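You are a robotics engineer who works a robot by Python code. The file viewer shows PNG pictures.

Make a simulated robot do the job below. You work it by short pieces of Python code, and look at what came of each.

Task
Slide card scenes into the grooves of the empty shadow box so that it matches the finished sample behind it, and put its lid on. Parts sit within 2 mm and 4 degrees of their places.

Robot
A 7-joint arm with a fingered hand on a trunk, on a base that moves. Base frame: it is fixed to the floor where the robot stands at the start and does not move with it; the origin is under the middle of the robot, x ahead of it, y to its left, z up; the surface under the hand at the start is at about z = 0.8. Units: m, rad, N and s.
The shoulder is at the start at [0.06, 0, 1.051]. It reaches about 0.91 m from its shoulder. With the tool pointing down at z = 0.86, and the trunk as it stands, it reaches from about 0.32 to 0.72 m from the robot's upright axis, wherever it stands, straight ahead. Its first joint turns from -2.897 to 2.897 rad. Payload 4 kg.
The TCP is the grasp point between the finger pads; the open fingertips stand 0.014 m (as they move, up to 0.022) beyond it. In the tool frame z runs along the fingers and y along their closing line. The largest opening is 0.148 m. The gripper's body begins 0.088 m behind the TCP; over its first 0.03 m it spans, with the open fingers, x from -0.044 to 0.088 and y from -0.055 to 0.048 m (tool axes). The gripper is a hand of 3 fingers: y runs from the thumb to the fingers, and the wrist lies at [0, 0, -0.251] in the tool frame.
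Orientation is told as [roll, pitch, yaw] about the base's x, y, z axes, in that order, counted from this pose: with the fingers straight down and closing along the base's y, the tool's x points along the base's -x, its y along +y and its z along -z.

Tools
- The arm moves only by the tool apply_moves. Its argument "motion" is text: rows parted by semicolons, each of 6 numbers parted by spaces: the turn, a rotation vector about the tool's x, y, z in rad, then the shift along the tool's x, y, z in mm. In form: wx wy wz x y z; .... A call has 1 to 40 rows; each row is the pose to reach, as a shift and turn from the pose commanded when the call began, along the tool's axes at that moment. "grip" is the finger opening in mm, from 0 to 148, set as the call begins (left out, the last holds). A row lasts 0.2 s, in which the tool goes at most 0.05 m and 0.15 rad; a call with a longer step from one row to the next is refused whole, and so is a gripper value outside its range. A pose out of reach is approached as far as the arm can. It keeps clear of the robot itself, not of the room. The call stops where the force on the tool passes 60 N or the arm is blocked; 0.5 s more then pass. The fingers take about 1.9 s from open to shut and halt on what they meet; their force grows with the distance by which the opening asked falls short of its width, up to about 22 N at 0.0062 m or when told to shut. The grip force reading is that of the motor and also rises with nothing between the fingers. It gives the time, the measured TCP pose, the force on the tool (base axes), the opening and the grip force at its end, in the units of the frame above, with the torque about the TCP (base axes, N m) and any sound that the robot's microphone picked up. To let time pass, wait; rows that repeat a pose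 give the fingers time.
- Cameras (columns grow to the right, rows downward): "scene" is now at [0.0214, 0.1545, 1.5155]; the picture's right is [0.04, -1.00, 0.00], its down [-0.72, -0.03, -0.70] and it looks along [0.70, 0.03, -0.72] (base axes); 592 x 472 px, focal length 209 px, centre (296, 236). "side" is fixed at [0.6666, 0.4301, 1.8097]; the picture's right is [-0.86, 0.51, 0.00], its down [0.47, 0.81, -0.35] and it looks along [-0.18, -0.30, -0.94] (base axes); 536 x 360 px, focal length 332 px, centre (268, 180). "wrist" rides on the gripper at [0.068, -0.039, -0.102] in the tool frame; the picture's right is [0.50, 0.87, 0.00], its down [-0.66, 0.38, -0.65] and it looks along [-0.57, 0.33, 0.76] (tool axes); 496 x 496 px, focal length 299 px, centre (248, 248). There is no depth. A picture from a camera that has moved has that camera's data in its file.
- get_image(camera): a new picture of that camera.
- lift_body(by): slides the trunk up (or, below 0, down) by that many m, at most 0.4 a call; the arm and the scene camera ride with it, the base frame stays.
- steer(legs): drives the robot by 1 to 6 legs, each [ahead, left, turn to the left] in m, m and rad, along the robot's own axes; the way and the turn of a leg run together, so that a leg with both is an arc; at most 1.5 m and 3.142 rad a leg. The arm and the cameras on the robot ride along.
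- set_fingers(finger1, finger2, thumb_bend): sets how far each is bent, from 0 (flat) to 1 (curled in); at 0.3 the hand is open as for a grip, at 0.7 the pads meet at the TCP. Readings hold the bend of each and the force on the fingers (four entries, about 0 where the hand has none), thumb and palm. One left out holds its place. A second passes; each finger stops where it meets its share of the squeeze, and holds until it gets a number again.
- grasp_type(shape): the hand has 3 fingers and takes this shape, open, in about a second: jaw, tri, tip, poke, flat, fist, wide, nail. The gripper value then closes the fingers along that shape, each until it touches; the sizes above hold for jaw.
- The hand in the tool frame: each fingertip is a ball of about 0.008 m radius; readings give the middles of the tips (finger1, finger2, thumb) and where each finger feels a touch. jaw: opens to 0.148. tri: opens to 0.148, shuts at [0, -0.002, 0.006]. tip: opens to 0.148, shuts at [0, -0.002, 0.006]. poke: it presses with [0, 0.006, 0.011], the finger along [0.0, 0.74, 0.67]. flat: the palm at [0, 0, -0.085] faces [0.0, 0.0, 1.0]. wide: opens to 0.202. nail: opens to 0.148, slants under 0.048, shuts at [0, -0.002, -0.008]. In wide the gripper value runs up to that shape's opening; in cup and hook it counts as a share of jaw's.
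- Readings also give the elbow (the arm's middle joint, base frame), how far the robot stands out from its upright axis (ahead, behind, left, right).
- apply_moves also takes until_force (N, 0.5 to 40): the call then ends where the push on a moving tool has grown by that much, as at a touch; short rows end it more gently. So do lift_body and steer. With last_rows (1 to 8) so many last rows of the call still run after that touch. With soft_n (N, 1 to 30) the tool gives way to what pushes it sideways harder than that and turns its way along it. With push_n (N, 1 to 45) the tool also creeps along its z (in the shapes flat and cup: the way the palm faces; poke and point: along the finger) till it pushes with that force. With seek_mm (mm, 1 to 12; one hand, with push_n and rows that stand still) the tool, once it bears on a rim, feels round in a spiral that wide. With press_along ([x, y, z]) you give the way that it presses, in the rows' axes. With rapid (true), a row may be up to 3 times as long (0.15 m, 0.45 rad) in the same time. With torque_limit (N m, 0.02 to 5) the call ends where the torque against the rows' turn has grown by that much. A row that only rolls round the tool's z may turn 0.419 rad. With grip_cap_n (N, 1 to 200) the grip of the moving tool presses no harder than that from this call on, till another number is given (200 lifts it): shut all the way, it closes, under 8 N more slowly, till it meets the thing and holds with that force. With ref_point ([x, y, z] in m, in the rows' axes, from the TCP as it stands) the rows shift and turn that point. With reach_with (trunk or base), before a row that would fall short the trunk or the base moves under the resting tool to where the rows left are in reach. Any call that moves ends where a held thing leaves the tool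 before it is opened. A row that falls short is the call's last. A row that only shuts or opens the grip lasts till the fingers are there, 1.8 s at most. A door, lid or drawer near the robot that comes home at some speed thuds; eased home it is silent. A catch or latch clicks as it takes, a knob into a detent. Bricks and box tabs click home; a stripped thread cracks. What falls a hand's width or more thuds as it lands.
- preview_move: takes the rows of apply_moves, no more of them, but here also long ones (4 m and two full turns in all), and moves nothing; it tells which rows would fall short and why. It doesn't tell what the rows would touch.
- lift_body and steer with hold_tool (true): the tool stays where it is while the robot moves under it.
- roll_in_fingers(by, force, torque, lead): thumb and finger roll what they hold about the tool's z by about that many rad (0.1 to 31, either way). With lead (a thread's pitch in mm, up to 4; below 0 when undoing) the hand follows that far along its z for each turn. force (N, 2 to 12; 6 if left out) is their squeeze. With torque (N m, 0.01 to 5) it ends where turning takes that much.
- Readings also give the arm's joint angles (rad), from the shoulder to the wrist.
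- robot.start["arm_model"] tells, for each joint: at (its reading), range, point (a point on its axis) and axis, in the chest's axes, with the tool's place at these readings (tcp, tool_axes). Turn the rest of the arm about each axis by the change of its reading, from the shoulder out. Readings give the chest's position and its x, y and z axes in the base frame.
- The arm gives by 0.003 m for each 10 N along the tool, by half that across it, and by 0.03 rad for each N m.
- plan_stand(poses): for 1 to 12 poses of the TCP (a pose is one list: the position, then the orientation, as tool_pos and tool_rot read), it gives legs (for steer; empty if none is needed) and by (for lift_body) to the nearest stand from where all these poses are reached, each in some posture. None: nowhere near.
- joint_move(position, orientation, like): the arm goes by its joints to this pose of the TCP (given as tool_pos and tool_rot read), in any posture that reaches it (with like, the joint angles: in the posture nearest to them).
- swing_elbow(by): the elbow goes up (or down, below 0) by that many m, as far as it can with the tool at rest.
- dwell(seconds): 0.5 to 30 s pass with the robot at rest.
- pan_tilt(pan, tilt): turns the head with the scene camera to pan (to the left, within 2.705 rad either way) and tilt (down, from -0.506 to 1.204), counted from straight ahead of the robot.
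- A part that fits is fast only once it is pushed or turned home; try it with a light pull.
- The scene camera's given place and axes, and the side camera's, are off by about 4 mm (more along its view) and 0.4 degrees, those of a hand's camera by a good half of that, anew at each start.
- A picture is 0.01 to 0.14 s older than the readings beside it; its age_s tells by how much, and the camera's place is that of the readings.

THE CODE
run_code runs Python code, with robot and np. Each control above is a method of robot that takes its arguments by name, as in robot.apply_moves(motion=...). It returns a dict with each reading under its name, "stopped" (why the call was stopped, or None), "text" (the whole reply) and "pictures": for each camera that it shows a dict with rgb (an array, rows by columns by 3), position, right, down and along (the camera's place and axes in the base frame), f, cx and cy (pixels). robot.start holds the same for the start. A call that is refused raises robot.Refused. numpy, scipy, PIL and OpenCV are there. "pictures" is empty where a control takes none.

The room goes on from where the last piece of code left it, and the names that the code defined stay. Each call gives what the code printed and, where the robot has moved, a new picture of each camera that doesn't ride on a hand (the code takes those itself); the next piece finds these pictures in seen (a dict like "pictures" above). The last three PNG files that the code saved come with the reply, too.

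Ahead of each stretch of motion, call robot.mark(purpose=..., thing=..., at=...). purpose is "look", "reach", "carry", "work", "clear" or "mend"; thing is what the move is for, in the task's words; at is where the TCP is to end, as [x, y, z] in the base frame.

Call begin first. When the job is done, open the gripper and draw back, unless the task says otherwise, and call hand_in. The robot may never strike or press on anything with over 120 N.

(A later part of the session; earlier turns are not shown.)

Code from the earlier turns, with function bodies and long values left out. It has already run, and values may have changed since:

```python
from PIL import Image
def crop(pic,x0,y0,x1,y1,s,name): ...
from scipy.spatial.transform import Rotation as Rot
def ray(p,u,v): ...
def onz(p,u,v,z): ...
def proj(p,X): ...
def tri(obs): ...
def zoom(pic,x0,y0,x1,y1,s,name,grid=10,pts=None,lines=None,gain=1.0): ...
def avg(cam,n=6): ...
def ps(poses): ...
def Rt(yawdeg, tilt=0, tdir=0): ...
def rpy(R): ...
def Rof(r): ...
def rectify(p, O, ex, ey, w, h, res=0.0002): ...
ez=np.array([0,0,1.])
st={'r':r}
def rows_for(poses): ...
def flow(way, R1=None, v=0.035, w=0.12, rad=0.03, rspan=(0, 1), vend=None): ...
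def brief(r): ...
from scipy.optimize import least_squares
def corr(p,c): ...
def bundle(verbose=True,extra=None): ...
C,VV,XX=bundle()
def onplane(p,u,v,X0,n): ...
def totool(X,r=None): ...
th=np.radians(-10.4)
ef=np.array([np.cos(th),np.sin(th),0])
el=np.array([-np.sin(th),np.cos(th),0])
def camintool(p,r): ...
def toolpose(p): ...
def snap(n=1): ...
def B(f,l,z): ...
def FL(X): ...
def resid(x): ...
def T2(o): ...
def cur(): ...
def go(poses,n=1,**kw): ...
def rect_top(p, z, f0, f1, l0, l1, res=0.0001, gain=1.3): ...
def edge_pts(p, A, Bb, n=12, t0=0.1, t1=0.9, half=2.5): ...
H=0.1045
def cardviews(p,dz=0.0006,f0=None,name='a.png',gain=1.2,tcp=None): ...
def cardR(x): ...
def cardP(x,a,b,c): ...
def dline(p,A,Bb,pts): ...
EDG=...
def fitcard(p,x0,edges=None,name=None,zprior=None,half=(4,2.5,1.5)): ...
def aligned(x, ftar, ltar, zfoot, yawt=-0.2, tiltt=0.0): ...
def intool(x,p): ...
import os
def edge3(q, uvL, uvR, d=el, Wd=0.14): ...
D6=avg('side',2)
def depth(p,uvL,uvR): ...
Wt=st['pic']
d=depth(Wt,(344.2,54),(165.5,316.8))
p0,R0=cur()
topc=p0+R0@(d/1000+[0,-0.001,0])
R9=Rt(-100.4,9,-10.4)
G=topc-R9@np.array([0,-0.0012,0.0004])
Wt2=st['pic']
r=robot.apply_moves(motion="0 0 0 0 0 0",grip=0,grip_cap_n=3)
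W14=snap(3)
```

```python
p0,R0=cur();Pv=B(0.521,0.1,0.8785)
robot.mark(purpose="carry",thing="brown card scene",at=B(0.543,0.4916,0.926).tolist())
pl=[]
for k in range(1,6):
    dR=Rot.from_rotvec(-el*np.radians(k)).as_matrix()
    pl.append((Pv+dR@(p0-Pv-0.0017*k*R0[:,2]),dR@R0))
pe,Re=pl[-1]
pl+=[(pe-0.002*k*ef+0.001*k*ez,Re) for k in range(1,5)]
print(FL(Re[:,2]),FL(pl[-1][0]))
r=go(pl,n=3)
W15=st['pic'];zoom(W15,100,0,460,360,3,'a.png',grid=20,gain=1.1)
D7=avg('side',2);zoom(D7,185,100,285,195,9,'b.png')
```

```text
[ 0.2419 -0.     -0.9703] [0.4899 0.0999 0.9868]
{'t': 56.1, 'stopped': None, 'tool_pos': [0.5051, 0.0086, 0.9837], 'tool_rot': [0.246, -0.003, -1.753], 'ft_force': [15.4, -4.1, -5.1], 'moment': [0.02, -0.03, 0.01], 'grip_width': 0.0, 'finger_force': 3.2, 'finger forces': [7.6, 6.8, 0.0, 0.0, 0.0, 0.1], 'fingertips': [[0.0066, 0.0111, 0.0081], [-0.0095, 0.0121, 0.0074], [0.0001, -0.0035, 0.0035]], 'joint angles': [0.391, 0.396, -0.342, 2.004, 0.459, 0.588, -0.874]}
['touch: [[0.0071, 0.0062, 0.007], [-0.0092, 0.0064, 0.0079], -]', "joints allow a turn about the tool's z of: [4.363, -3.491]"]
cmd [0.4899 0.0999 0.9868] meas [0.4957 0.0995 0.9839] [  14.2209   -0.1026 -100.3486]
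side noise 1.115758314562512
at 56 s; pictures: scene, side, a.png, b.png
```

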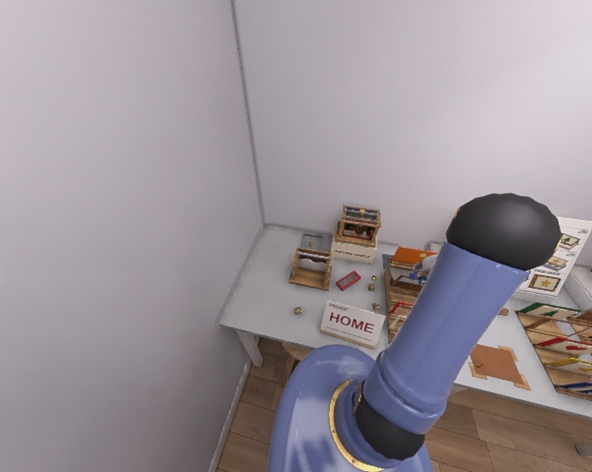

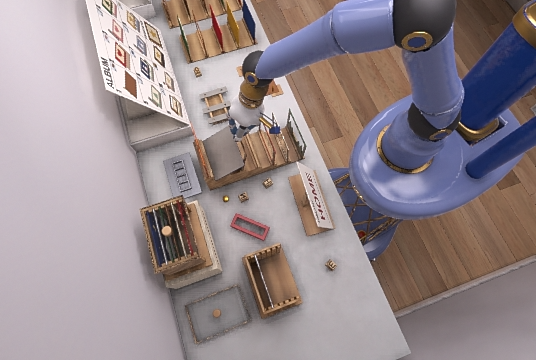

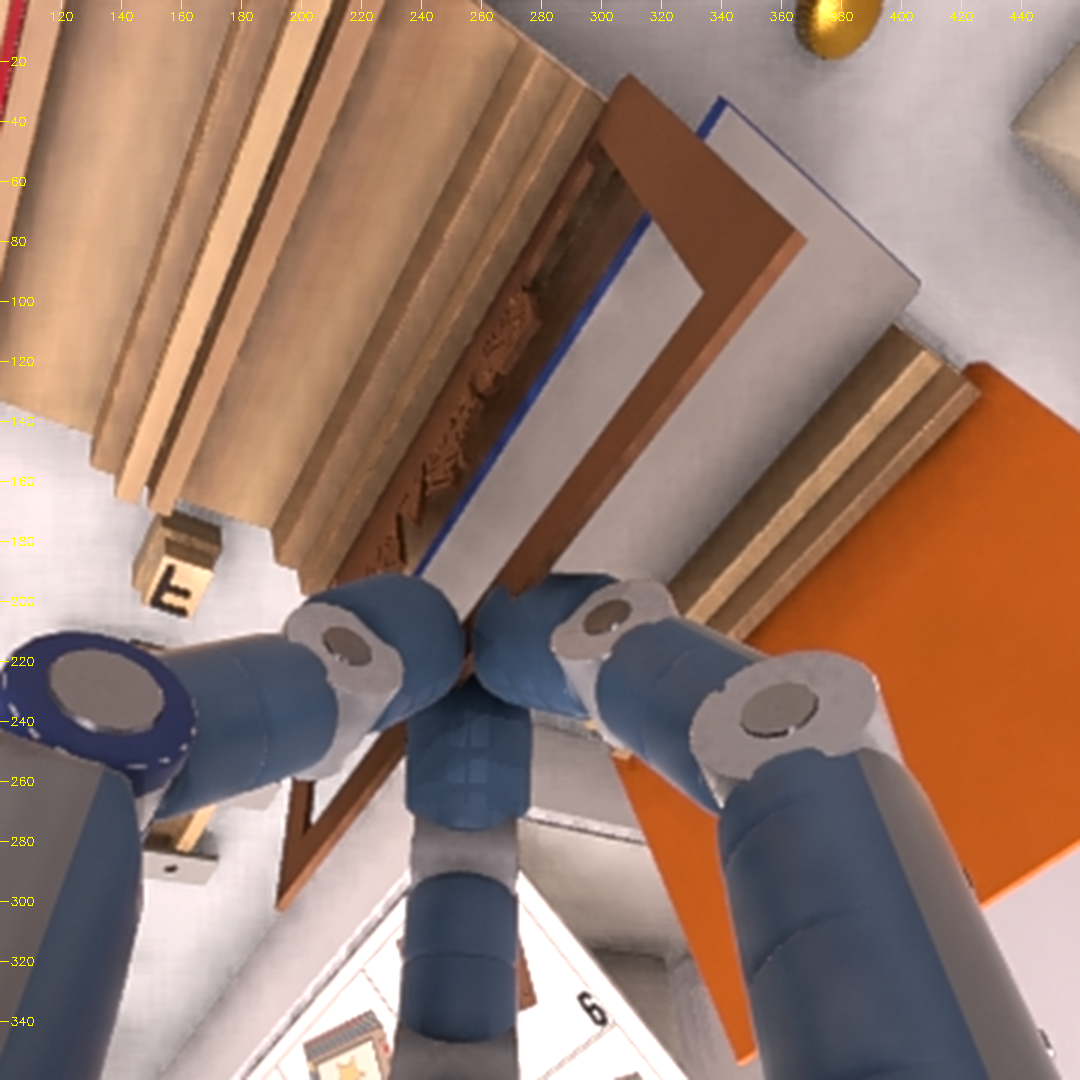

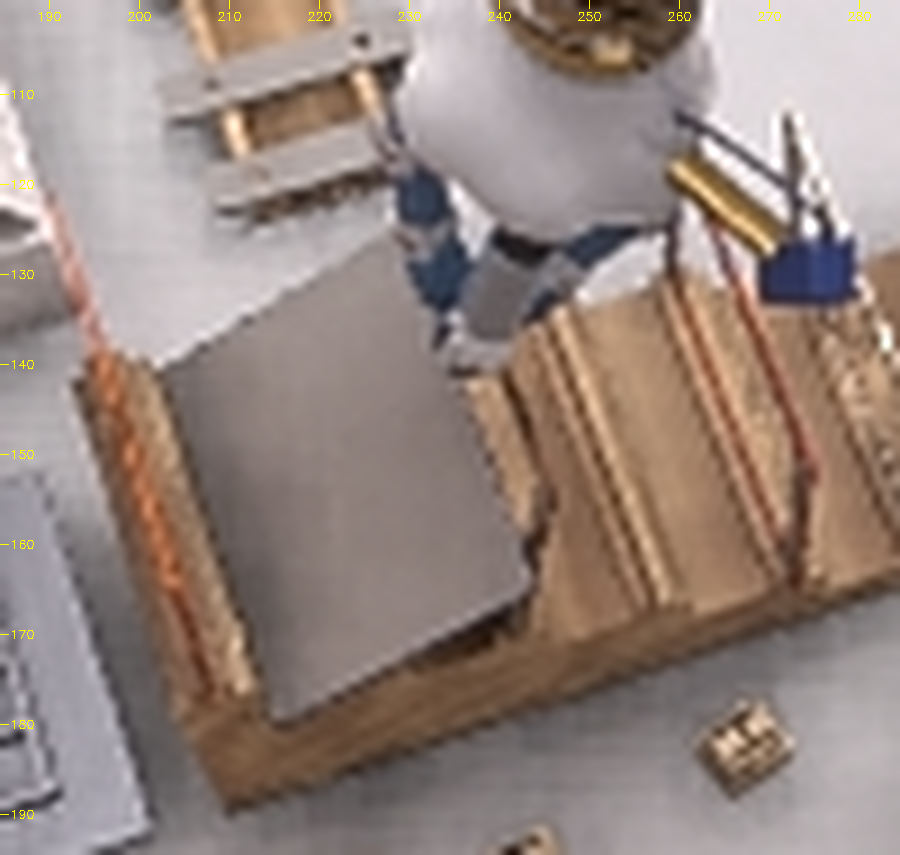

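```python
robot.mark(purpose="mend",thing="brown card scene",at=B(0.507,0.1,0.985).tolist())
r=go(flow([B(0.507,0.0999,0.986)],R9,v=0.008,w=0.05),grip=32,n=3)
Wt=st['pic']
zoom(Wt,100,0,460,360,3,'a.png',grid=20,gain=1.1)
zoom(Wt,320,35,380,85,10,'d.png');zoom(Wt,155,275,215,325,10,'b.png')
Image.fromarray(np.hstack([np.array(Image.open(n)) for n in ('d.png','b.png')])).save('c.png');os.remove('d.png')
D8=avg('side',3)
zoom({'rgb':np.abs(D8['rgb']-D6['rgb'])*3},120,60,360,360,3,'b.png',grid=20)
```

```text
{'t': 57.3, 'stopped': None, 'tool_pos': [0.5163, 0.008, 0.9855], 'tool_rot': [0.159, -0.004, -1.753], 'ft_force': [0.3, -0.2, 0.0], 'moment': [0.01, -0.01, 0.02], 'grip_width': 0.0345, 'finger_force': 0.1, 'finger forces': [0.0, 0.0, 0.2, 0.0, 0.1, 0.0], 'fingertips': [[0.0213, 0.0122, 0.0063], [-0.0221, 0.0125, 0.0053], [-0.0005, -0.0235, 0.0059]], 'joint angles': [0.328, 0.466, -0.386, 1.881, 0.374, 0.712, -0.752]}
["joints allow a turn about the tool's z of: [4.363, -3.491]"]
cmd [0.507  0.0999 0.986 ] meas [0.5067 0.1006 0.9857] [   9.1604   -0.318  -100.4896]
side noise 1.1159202852654235
at 57 s; pictures: scene, side, a.png, c.png, b.png
```

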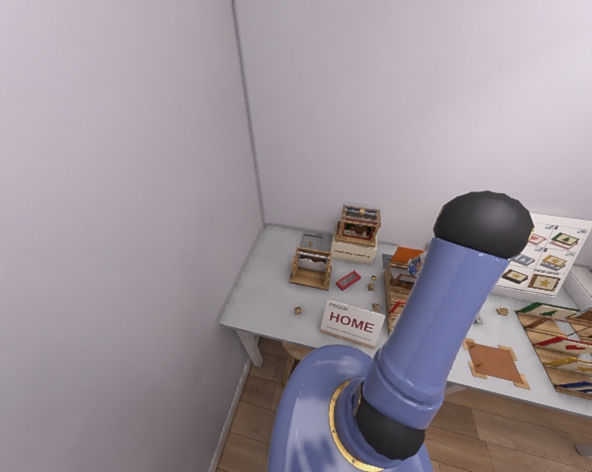

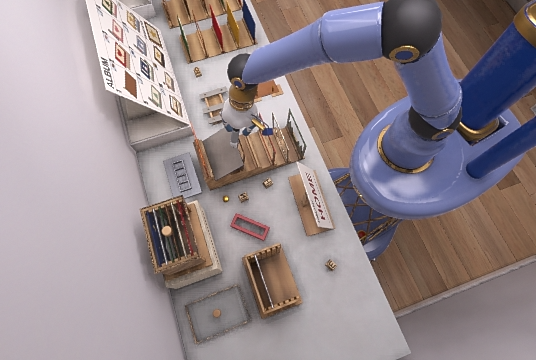

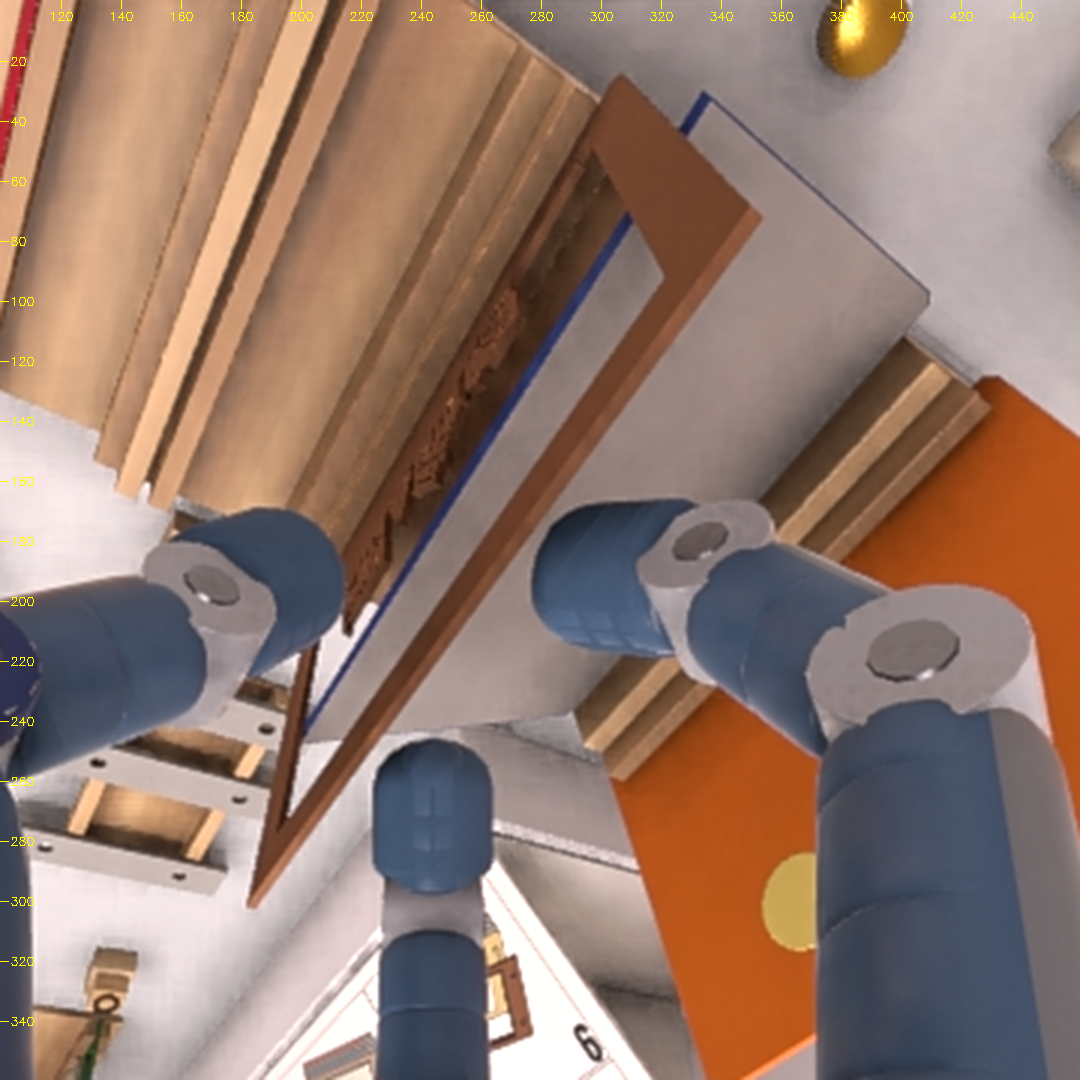

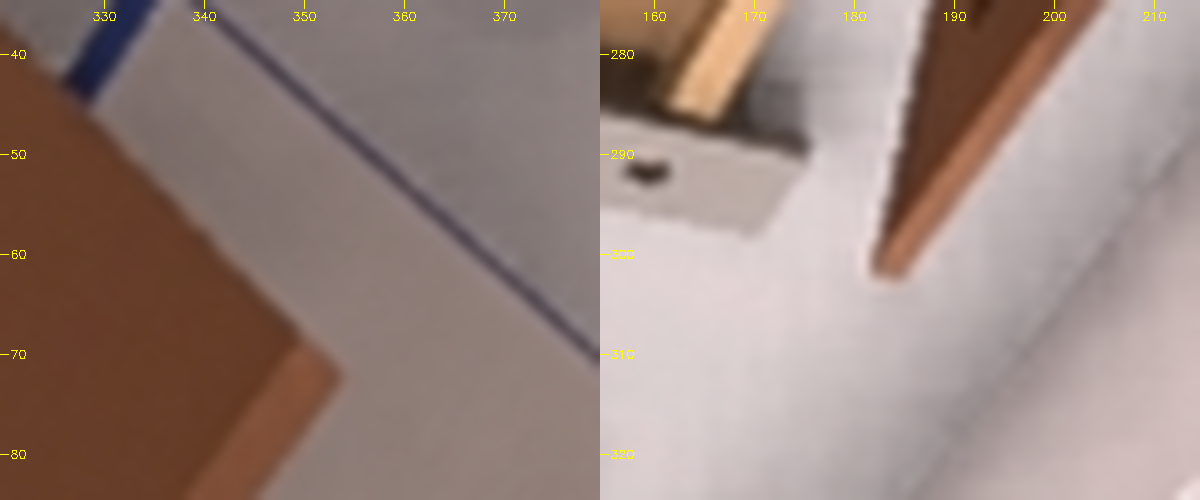

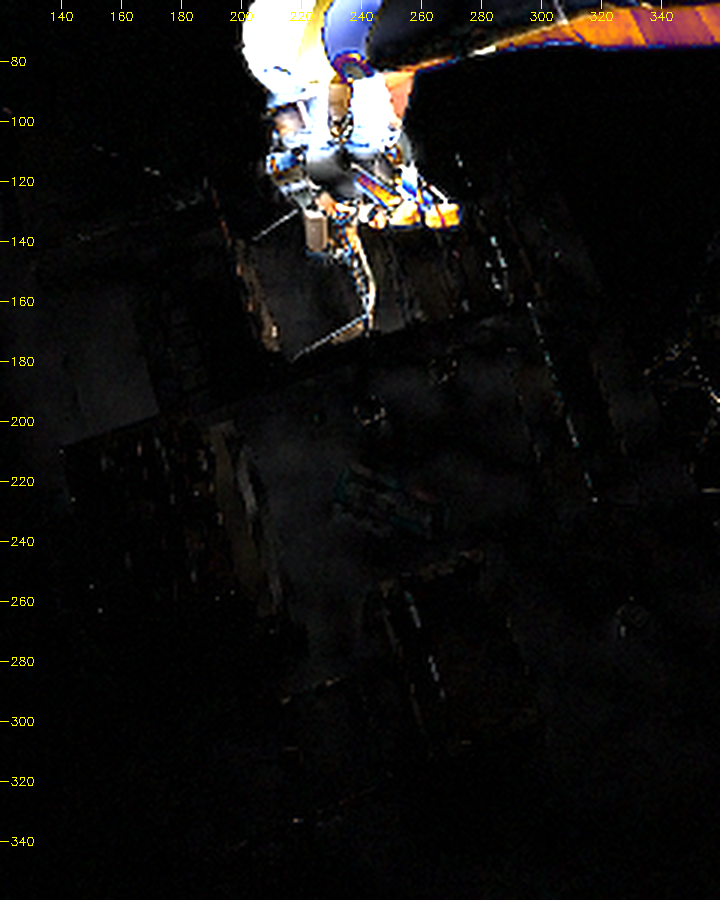

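```python
q=corr(Wt,C[0]);t=FL(toolpose(Wt)[0]);print(t)
def fit_pts(q,obs,x0,lines=()):
    def f(x):
        res=[(proj(q,cardP(x,*a))-np.array(uv))/0.5 for a,uv in obs]
        for a,b,pts in lines:res.append(dline(q,cardP(x,*a),cardP(x,*b),np.array(pts,float))/0.5)
        res.append((x-x0)/np.array([.01,.01,.01,.01,.2,.2]))
        return np.concatenate(res)
    s=least_squares(f,np.array(x0,float),x_scale=[.001]*3+[.01]*3);x=s.x
    print('top',x[:3],np.degrees(x[3:]),np.round(s.fun[:-6]*0.5,1))
    for nm,a in [('topL',(0,.07,0)),('topR',(0,-.07,0)),('footL',(0,.07,-H)),('footR',(0,-.07,-H))]:print('  ',nm,FL(cardP(x,*a)))
    return x
xb=fit_pts(q,[((.001,.07,0),(354,72.3)),((.001,-.07,0),(184.7,302.8)),((-.001,-.07,0),(181.8,301.5)),((-.001,.07,-H+0.002),(307,23.7))],[0.507,0.1,0.977,0,-0.17,0],
  lines=[((-.001,.07,0),(-.001,.07,-H),[(320,37),(340,58.8)]),((-.001,-.07,0),(-.001,-.07,-H),[(187.3,276),(199,222)])])
print('blue top L',FL(onplane(q,336.8,32,B(0,0.1755,0),el)),[FL(onplane(q,336.8,32,B(f,0,0),ef)) for f in (0.511,0.513,0.515)])
zoom(Wt,270,10,350,70,12,'a.png',gain=1.2)
```

```text
[0.5071 0.1001 0.9858]
top [0.5078 0.0977 0.9778] [-0.249  -9.0589  2.1344] [ 0.  -0.   0.1 -0.1 -0.1  0.1  0.1 -0.1  0.2 -0.1  0.  -0.1]
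   topL [0.5077 0.1677 0.9804]
   topR [0.5079 0.0278 0.9753]
   footL [0.5242 0.1715 0.8773]
   footR [0.5244 0.0316 0.8721]
blue top L [0.5256 0.1755 0.9139] [array([0.511 , 0.1741, 0.9473]), array([0.513 , 0.1743, 0.9427]), array([0.515 , 0.1745, 0.9382])]
at 57 s; pictures: a.png
```

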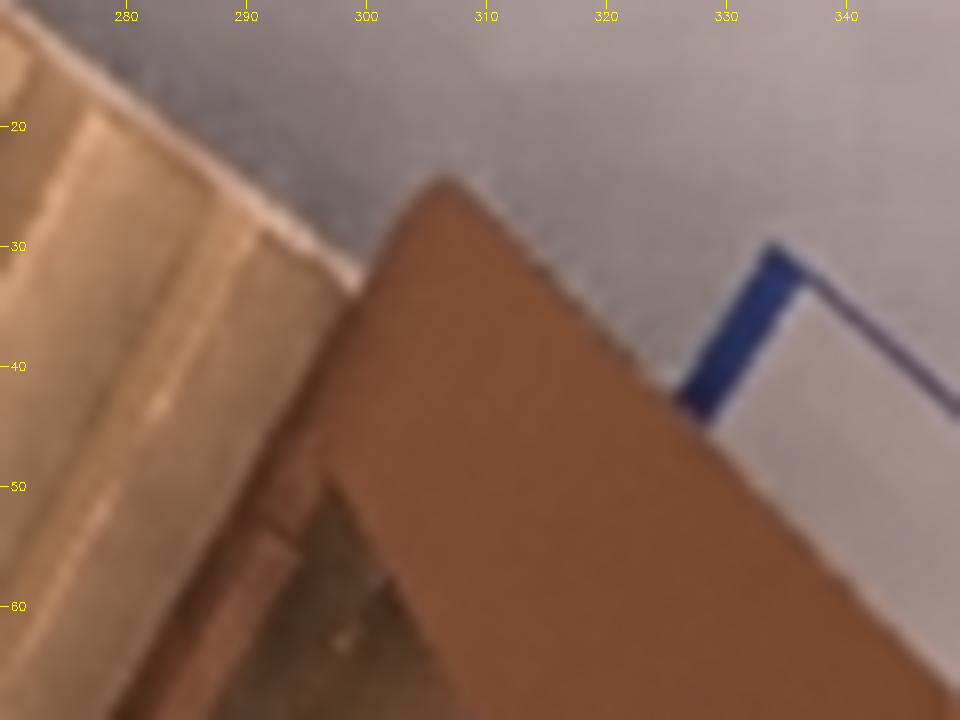

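```python
p0,R0=cur();off=p0-toolpose(Wt)[0]
xg=xb.copy();xg[4]=np.radians(-8)
RZ=Rot.from_euler('z',th).as_matrix()
Rg=cardR(xg)@RZ.T@Rt(-100.4)
G=B(*xb[:3])+off-Rg@np.array([0,-0.0014,0.0004]);print(FL(G),np.degrees(rpy(Rg)))
r=go(flow([G],Rg,v=0.006,w=0.05))
Wt2=st['pic']
zoom(Wt2,335,45,375,85,12,'d.png');zoom(Wt2,160,290,200,330,12,'b.png')
Image.fromarray(np.hstack([np.array(Image.open(n)) for n in ('d.png','b.png')])).save('c.png');os.remove('b.png');os.remove('d.png')
t=FL(toolpose(Wt2)[0]);x0=xb.copy()
E3={'topbackL':EDG['topbackL'],'topbackR':EDG['topbackR'],'left':((-.001,.07,0),(-.001,.07,-H),0.05,0.85),'right':((-.001,-.07,0),(-.001,-.07,-H),0.06,0.6)}
```

```text
[0.5091 0.0975 0.9786] [   8.0055    2.1136 -100.3519]
{'t': 58.2, 'stopped': None, 'tool_pos': [0.5176, 0.0052, 0.9795], 'tool_rot': [0.138, 0.037, -1.753], 'ft_force': [-0.7, -0.8, 0.2], 'moment': [0.03, 0.0, -0.02], 'grip_width': 0.034, 'finger_force': 0.1, 'finger forces': [0.1, 0.0, 0.0, 0.0, 0.0, 0.0], 'fingertips': [[0.0213, 0.0122, 0.0063], [-0.0199, 0.0126, 0.0052], [-0.0005, -0.0235, 0.0059]], 'joint angles': [0.368, 0.506, -0.365, 1.84, 0.403, 0.757, -0.78]}
["joints allow a turn about the tool's z of: [4.363, -3.316]"]
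cmd [0.5091 0.0975 0.9786] meas [0.5084 0.098  0.9794] [   8.012     2.1552 -100.5328]
at 58 s; pictures: scene, side, c.png
```

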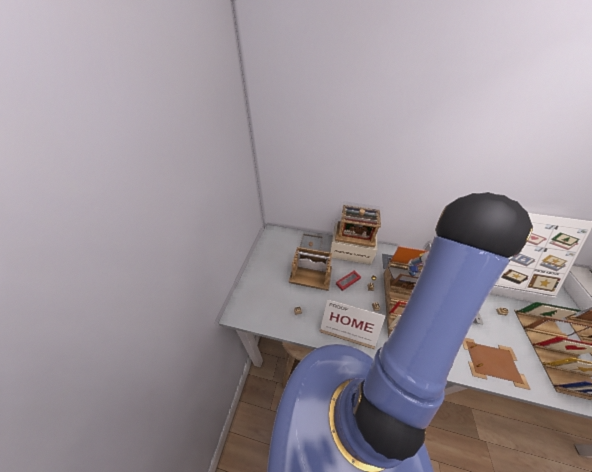

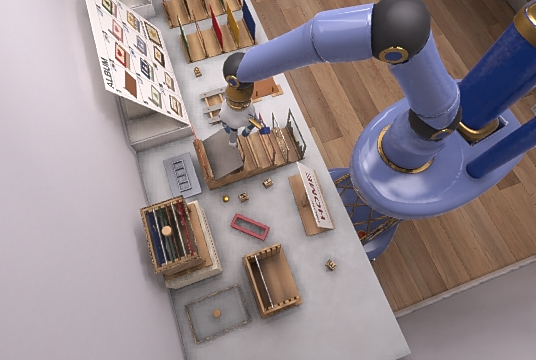

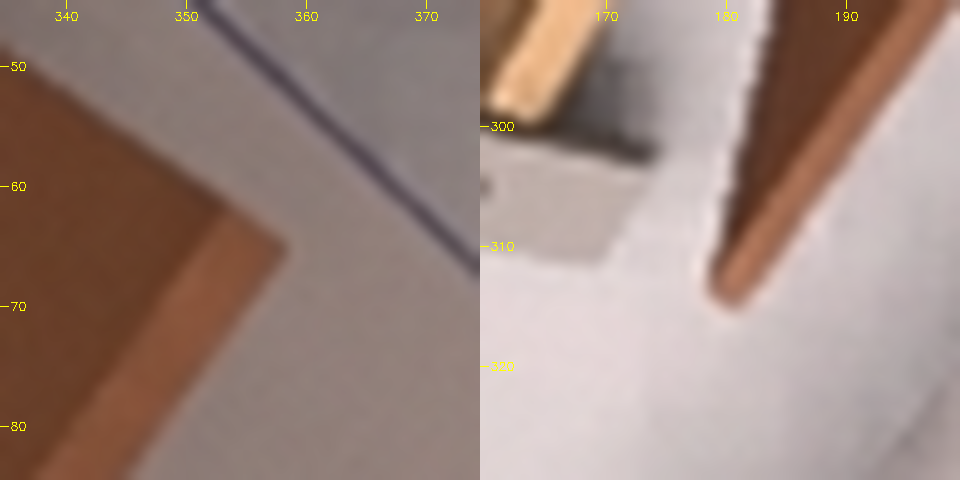

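```python
print(depth(Wt2,(358.7,65.3),(181,315.7)))
r=robot.apply_moves(motion="0 0 0 0 0 0",grip=0,grip_cap_n=3);st['r']=r;brief(r)
W14=snap(3)
if r['finger forces'][4]>1.5:
    p0,R0=cur();Pv=B(0.5225,0.1,0.876)
    pl=[]
    for a,s in [(1.2,0),(2.4,0),(3,0.001),(3,0.0025),(3,0.004)]:
        dR=Rot.from_rotvec(el*np.radians(a)).as_matrix()
        pl.append((Pv+dR@(p0-Pv-s*R0[:,2]),dR@R0))
    r=go(pl,n=3)
    W15=st['pic'];zoom(W15,100,0,460,360,3,'a.png',grid=20,gain=1.1)
    zoom({'rgb':np.abs(W15['rgb']-W14['rgb'])*3},100,0,460,360,3,'b.png',grid=20)
```

```text
[-0.3111 -1.1269  0.0185]
{'t': 60.1, 'stopped': None, 'tool_pos': [0.5178, 0.0051, 0.9797], 'tool_rot': [0.14, 0.037, -1.753], 'ft_force': [-0.3, -0.2, 0.8], 'moment': [-0.03, 0.0, 0.0], 'grip_width': 0.0044, 'finger_force': 3.1, 'finger forces': [0.0, 0.9, 0.1, 0.0, 0.4, 0.0], 'fingertips': [[0.0102, 0.0058, 0.0057], [-0.0065, 0.0056, 0.0073], [-0.0004, -0.0115, 0.0062]], 'joint angles': [0.368, 0.504, -0.365, 1.84, 0.403, 0.757, -0.782]}
['mean force: [0.07, 0.43, 0.19]', 'touch: [-, [-0.0069, -0.0017, 0.0077], [-0.0003, -0.0044, 0.0068]]', "joints allow a turn about the tool's z of: [4.363, -3.316]"]
at 60 s; pictures: scene, side
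```

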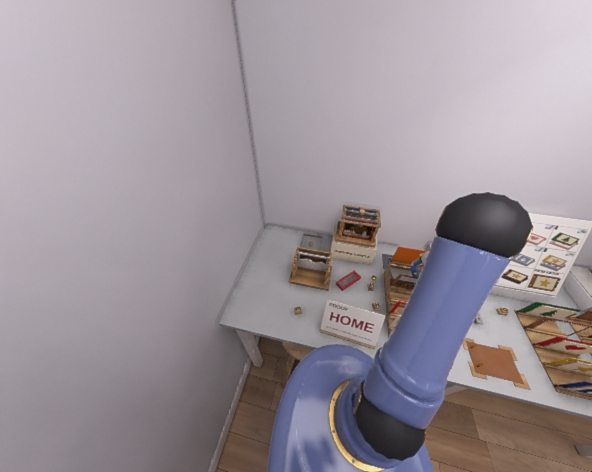

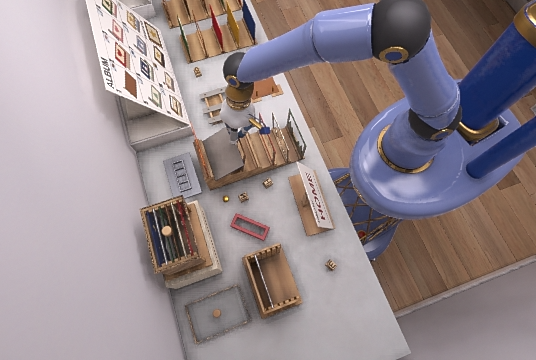

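```python
r=robot.dwell(seconds=0.5);st['r']=r;brief(r)
W14=snap(3);zoom(W14,100,0,460,360,3,'a.png',grid=20,gain=1.1)
```

```text
{'t': 60.6, 'stopped': None, 'tool_pos': [0.5178, 0.0051, 0.9793], 'tool_rot': [0.138, 0.037, -1.753], 'ft_force': [0.6, -0.6, -0.7], 'moment': [0.01, -0.01, 0.01], 'grip_width': 0.0052, 'finger_force': 3.7, 'finger forces': [0.0, 2.7, 0.0, 0.0, 2.5, 0.0], 'fingertips': [[0.0081, 0.0051, 0.0045], [-0.0066, 0.0047, 0.0061], [0.0012, -0.0102, 0.0058]], 'joint angles': [0.368, 0.506, -0.365, 1.84, 0.403, 0.756, -0.782]}
['mean force: [0.14, -0.01, 0.11]', 'touch: [-, [-0.0039, -0.0006, 0.0052], [-0.0004, -0.0035, 0.0048]]']
at 61 s; pictures: scene, side, a.png
```

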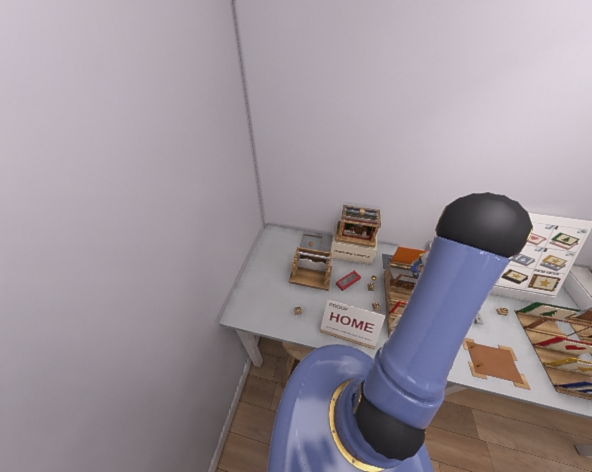

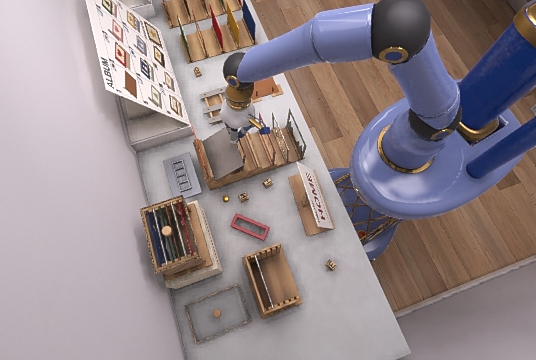

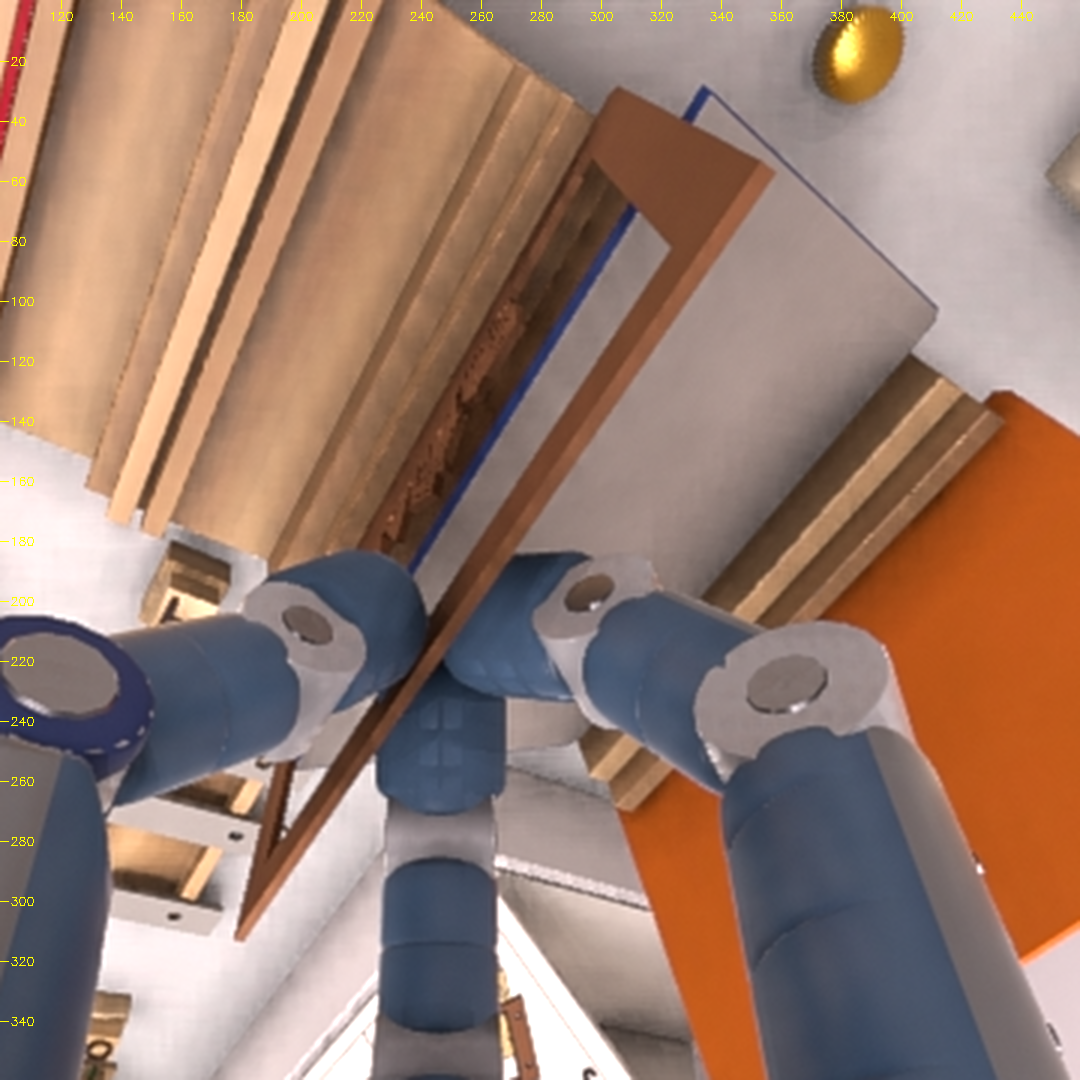

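```python
r=robot.apply_moves(motion="0 0 0 0 0 0; 0 0 0 0 0 0; 0 0 0 0 0 0",grip=0,grip_cap_n=4);st['r']=r;brief(r)
W14=snap(3);zoom(W14,100,0,460,360,3,'a.png',grid=20,gain=1.1)
zoom(W14,335,40,375,80,12,'d.png');zoom(W14,160,290,200,330,12,'b.png')
Image.fromarray(np.hstack([np.array(Image.open(n)) for n in ('d.png','b.png')])).save('c.png');os.remove('b.png');os.remove('d.png')
```

```text
{'t': 61.2, 'stopped': None, 'tool_pos': [0.5179, 0.0051, 0.9793], 'tool_rot': [0.138, 0.037, -1.753], 'ft_force': [0.1, -0.7, -0.7], 'moment': [-0.03, -0.01, -0.03], 'grip_width': 0.0051, 'finger_force': 4.1, 'finger forces': [0.0, 3.5, 0.0, 0.0, 3.1, 0.1], 'fingertips': [[0.0081, 0.0051, 0.0045], [-0.0055, 0.0036, 0.005], [0.0003, -0.0098, 0.0049]], 'joint angles': [0.368, 0.506, -0.365, 1.84, 0.403, 0.756, -0.782]}
['mean force: [0.61, -0.51, 0.07]', 'touch: [-, [-0.0033, 0.0005, 0.0051], [-0.0005, -0.0041, 0.0045]]', "joints allow a turn about the tool's z of: [4.363, -3.316]"]
at 61 s; pictures: scene, side, a.png, c.png
```

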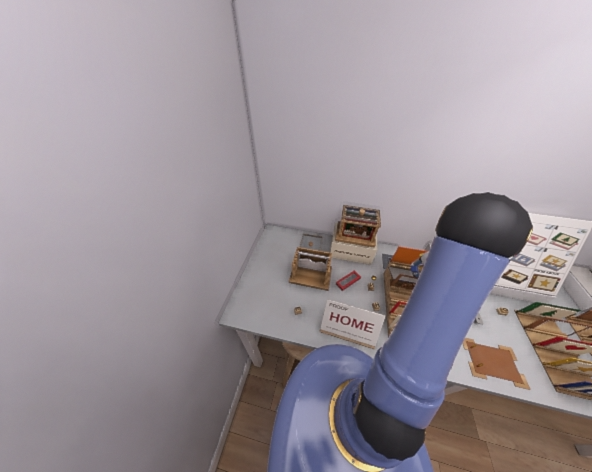

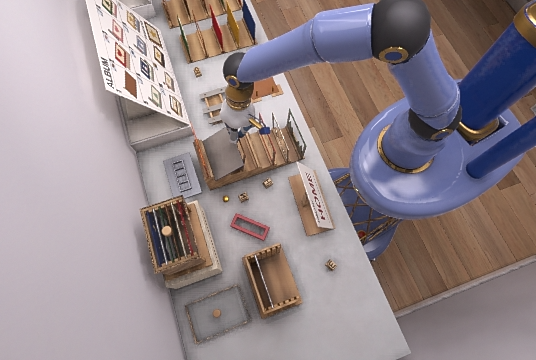

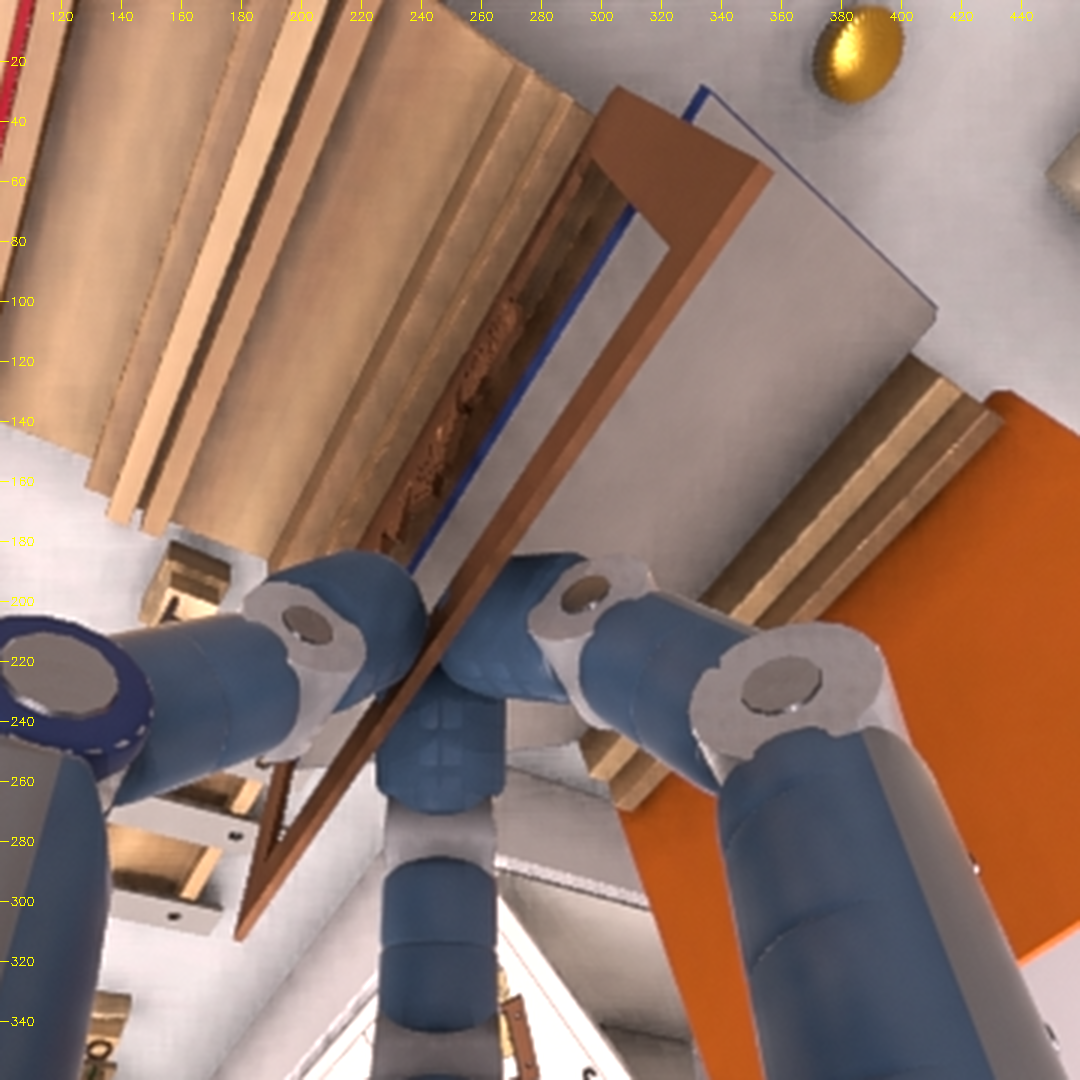

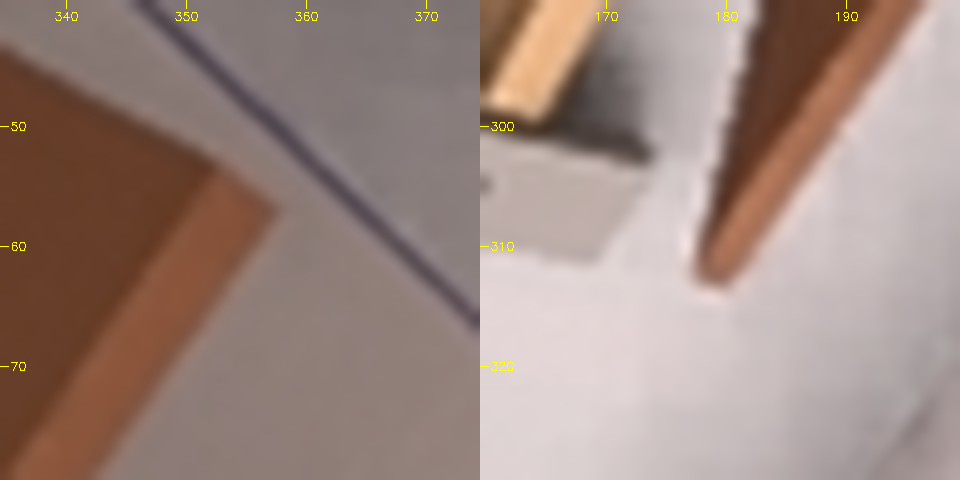

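```python
q=corr(W14,C[0]);p0,R0=toolpose(W14)
xb2=fit_pts(q,[((.001,.07,0),(357.7,57)),((.001,-.07,0),(180.2,313.7)),((-.001,-.07,0),(177.4,312.7)),((-.001,.07,-H+0.002),(305.5,28.5))],[0.507,0.1,0.977,0,-0.17,0],
  lines=[((-.001,.07,0),(-.001,.07,-H),[(335,43.3),(352.7,53.3)]),((-.001,-.07,0),(-.001,-.07,-H),[(182.3,290),(191.3,256)])])
print('in tool: top',R0.T@(B(*xb2[:3])-p0)*1000,'rot',np.degrees(Rot.from_matrix(R0.T@cardR(xb2)@RZ.T@Rt(-100.4)).as_rotvec()))
zoom(q,190,160,310,280,8,'a.png',gain=1.6,pts=[p0+R0@np.array(t) for t in st['r']['fingertips']])
```

```text
top [0.5059 0.0986 0.9778] [-0.3113 -9.7083  1.3861] [-0.1 -0.   0.3  0.1 -0.3 -0.1  0.1 -0.1  0.4 -0.2 -0.3  0.3]
   topL [0.506  0.1685 0.9795]
   topR [0.5059 0.0286 0.9761]
   footL [0.5237 0.171  0.8765]
   footR [0.5235 0.031  0.8732]
in tool: top [ 1.1497 -3.1376  0.9615] rot [-1.6373 -0.7558 -0.1592]
at 61 s; pictures: a.png
```

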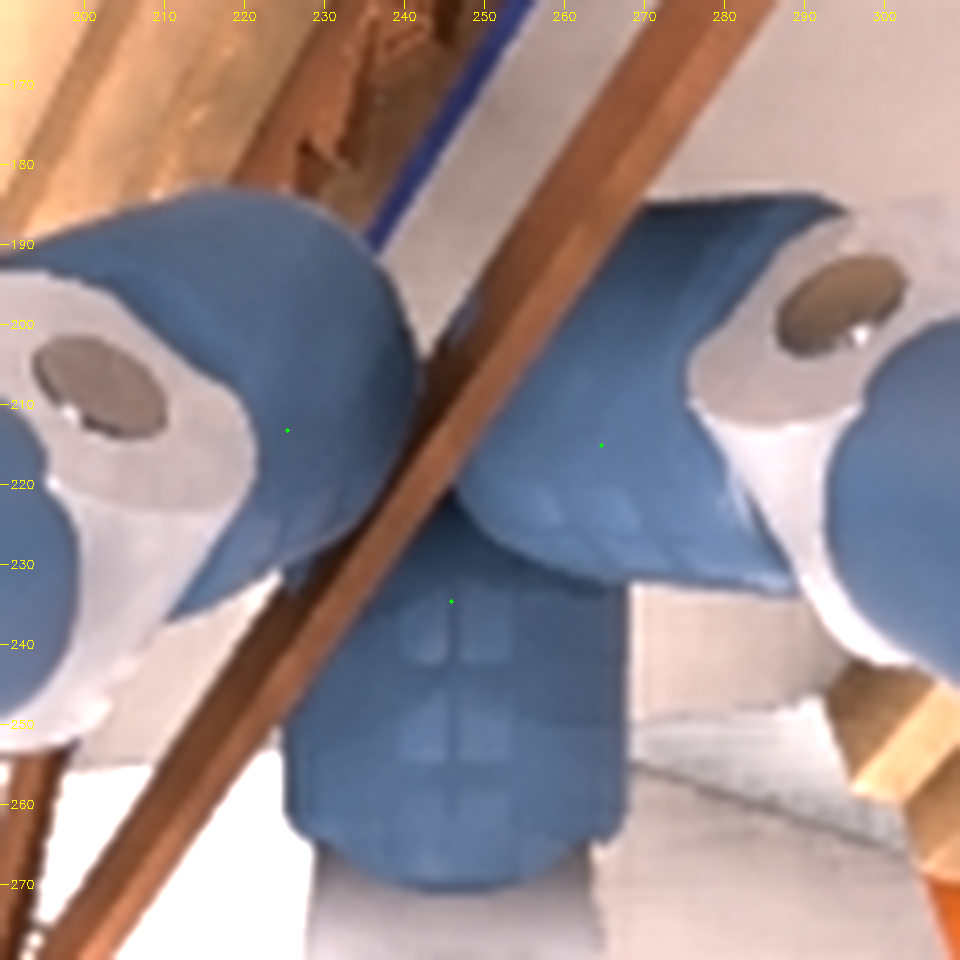

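```python
p0,R0=cur();Pv=B(0.5225,0.1,0.876)
robot.mark(purpose="carry",thing="brown card scene",at=B(0.543,0.4916,0.926).tolist())
pl=[]
for a,s in [(1.2,0),(2.4,0),(3.2,0),(3.2,0.0012),(3.2,0.0028)]:
    dR=Rot.from_rotvec(el*np.radians(a)).as_matrix()
    pl.append((Pv+dR@(p0-Pv-s*R0[:,2]),dR@R0))
r=go(pl,n=3,until_force=4)
W15=st['pic'];zoom(W15,100,0,460,360,3,'a.png',grid=20,gain=1.1)
zoom(W15,335,40,375,80,12,'d.png');zoom(W15,160,290,200,330,12,'b.png')
Image.fromarray(np.hstack([np.array(Image.open(n)) for n in ('d.png','b.png')])).save('c.png');os.remove('b.png');os.remove('d.png')
```

```text
{'t': 62.7, 'stopped': None, 'tool_pos': [0.5245, 0.0039, 0.9828], 'tool_rot': [0.084, 0.038, -1.757], 'ft_force': [-0.1, -0.7, -0.5], 'moment': [0.0, 0.0, -0.01], 'grip_width': 0.0052, 'finger_force': 4.0, 'finger forces': [0.0, 3.8, 0.0, 0.1, 3.5, 0.1], 'fingertips': [[0.0081, 0.0051, 0.0045], [-0.0055, 0.0036, 0.005], [0.0003, -0.0098, 0.0049]], 'joint angles': [0.344, 0.541, -0.384, 1.763, 0.361, 0.845, -0.724]}
['touch: [-, [-0.0031, -0.0001, 0.0047], [-0.0001, -0.0037, 0.0045]]', "joints allow a turn about the tool's z of: [4.189, -3.316]"]
cmd [0.5146 0.0974 0.982 ] meas [0.5149 0.0984 0.9831] [   4.9141    2.0912 -100.5794]
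at 63 s; pictures: scene, side, a.png, c.png
```

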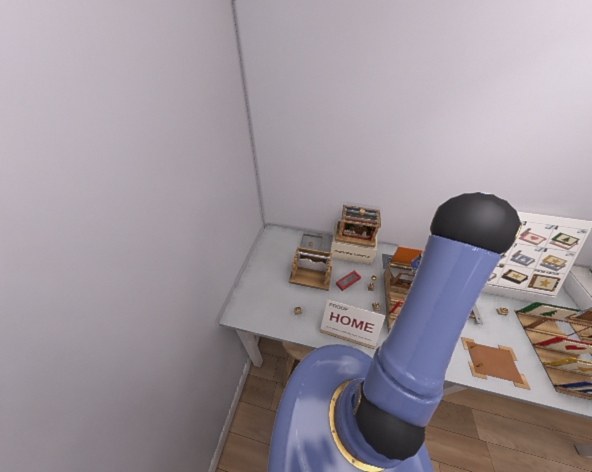

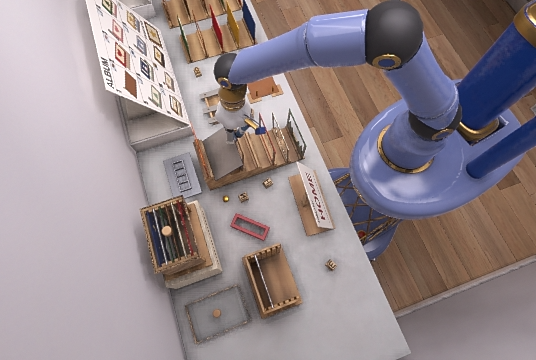

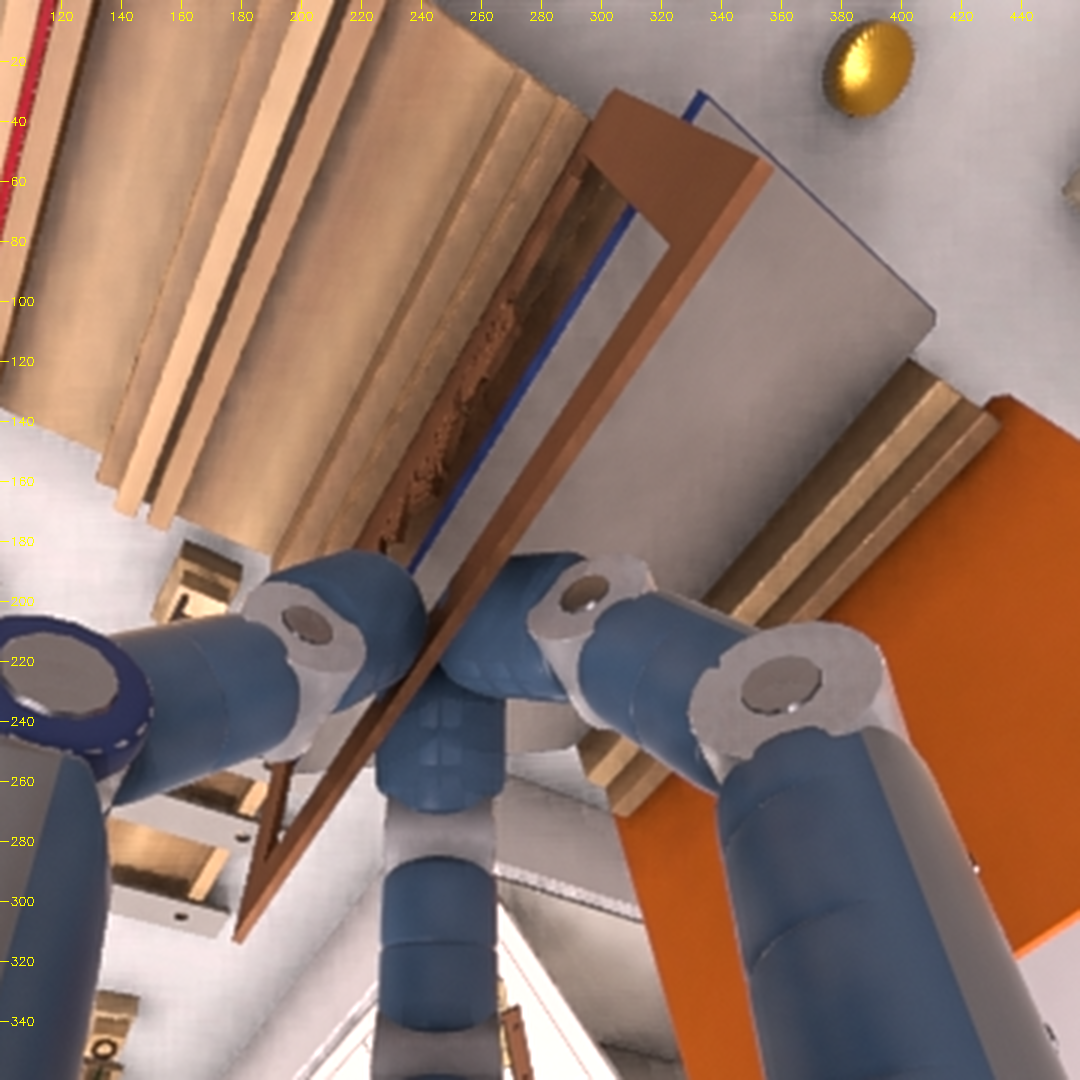

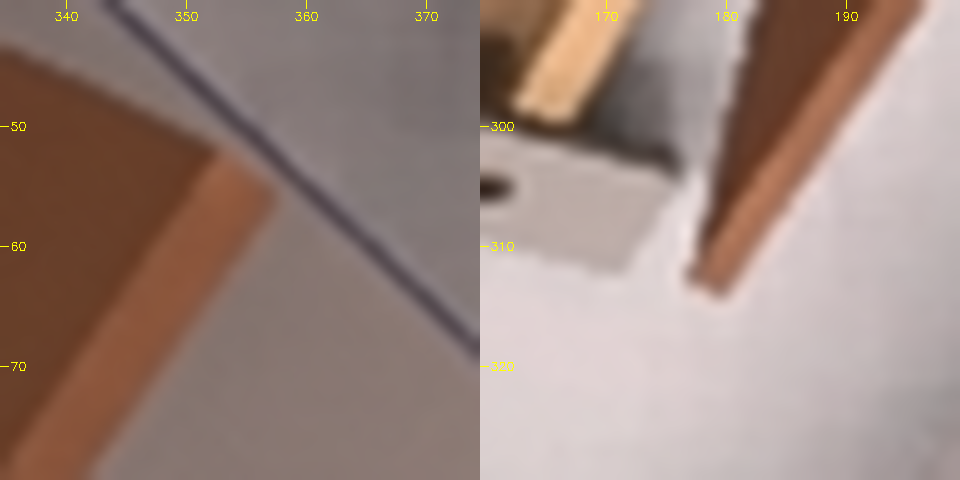

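```python
p0,R0=cur()
pl=[(p0-s*R0[:,2],R0) for s in (0.002,0.004,0.006,0.0075)]
pe=pl[-1][0]
pl+=[(pe-0.0027*k*ef+0.0007*k*ez,R0) for k in range(1,7)]
r=go(pl,n=3,until_force=4)
W16=st['pic'];zoom(W16,100,0,460,360,3,'a.png',grid=20,gain=1.1)
D7=avg('side',2);zoom(D7,185,100,285,195,9,'b.png')
```

```text
{'t': 65.1, 'stopped': None, 'tool_pos': [0.5074, 0.0075, 0.9934], 'tool_rot': [0.085, 0.039, -1.756], 'ft_force': [-0.4, 0.2, -1.0], 'moment': [-0.02, 0.02, 0.01], 'grip_width': 0.0052, 'finger_force': 4.5, 'finger forces': [0.0, 3.9, 0.0, 0.0, 3.7, 0.0], 'fingertips': [[0.0081, 0.0051, 0.0045], [-0.0055, 0.0036, 0.005], [0.0003, -0.0098, 0.0049]], 'joint angles': [0.342, 0.485, -0.394, 1.817, 0.344, 0.843, -0.731]}
['touch: [-, [-0.0023, 0.0013, 0.0055], [0.0004, -0.0038, 0.0051]]', "joints allow a turn about the tool's z of: [4.363, -3.316]"]
cmd [0.4978 0.0972 0.9936] meas [0.4974 0.099  0.9938] [   4.9433    2.1249 -100.5583]
side noise 1.1129584811606066
at 65 s; pictures: scene, side, a.png, b.png
```

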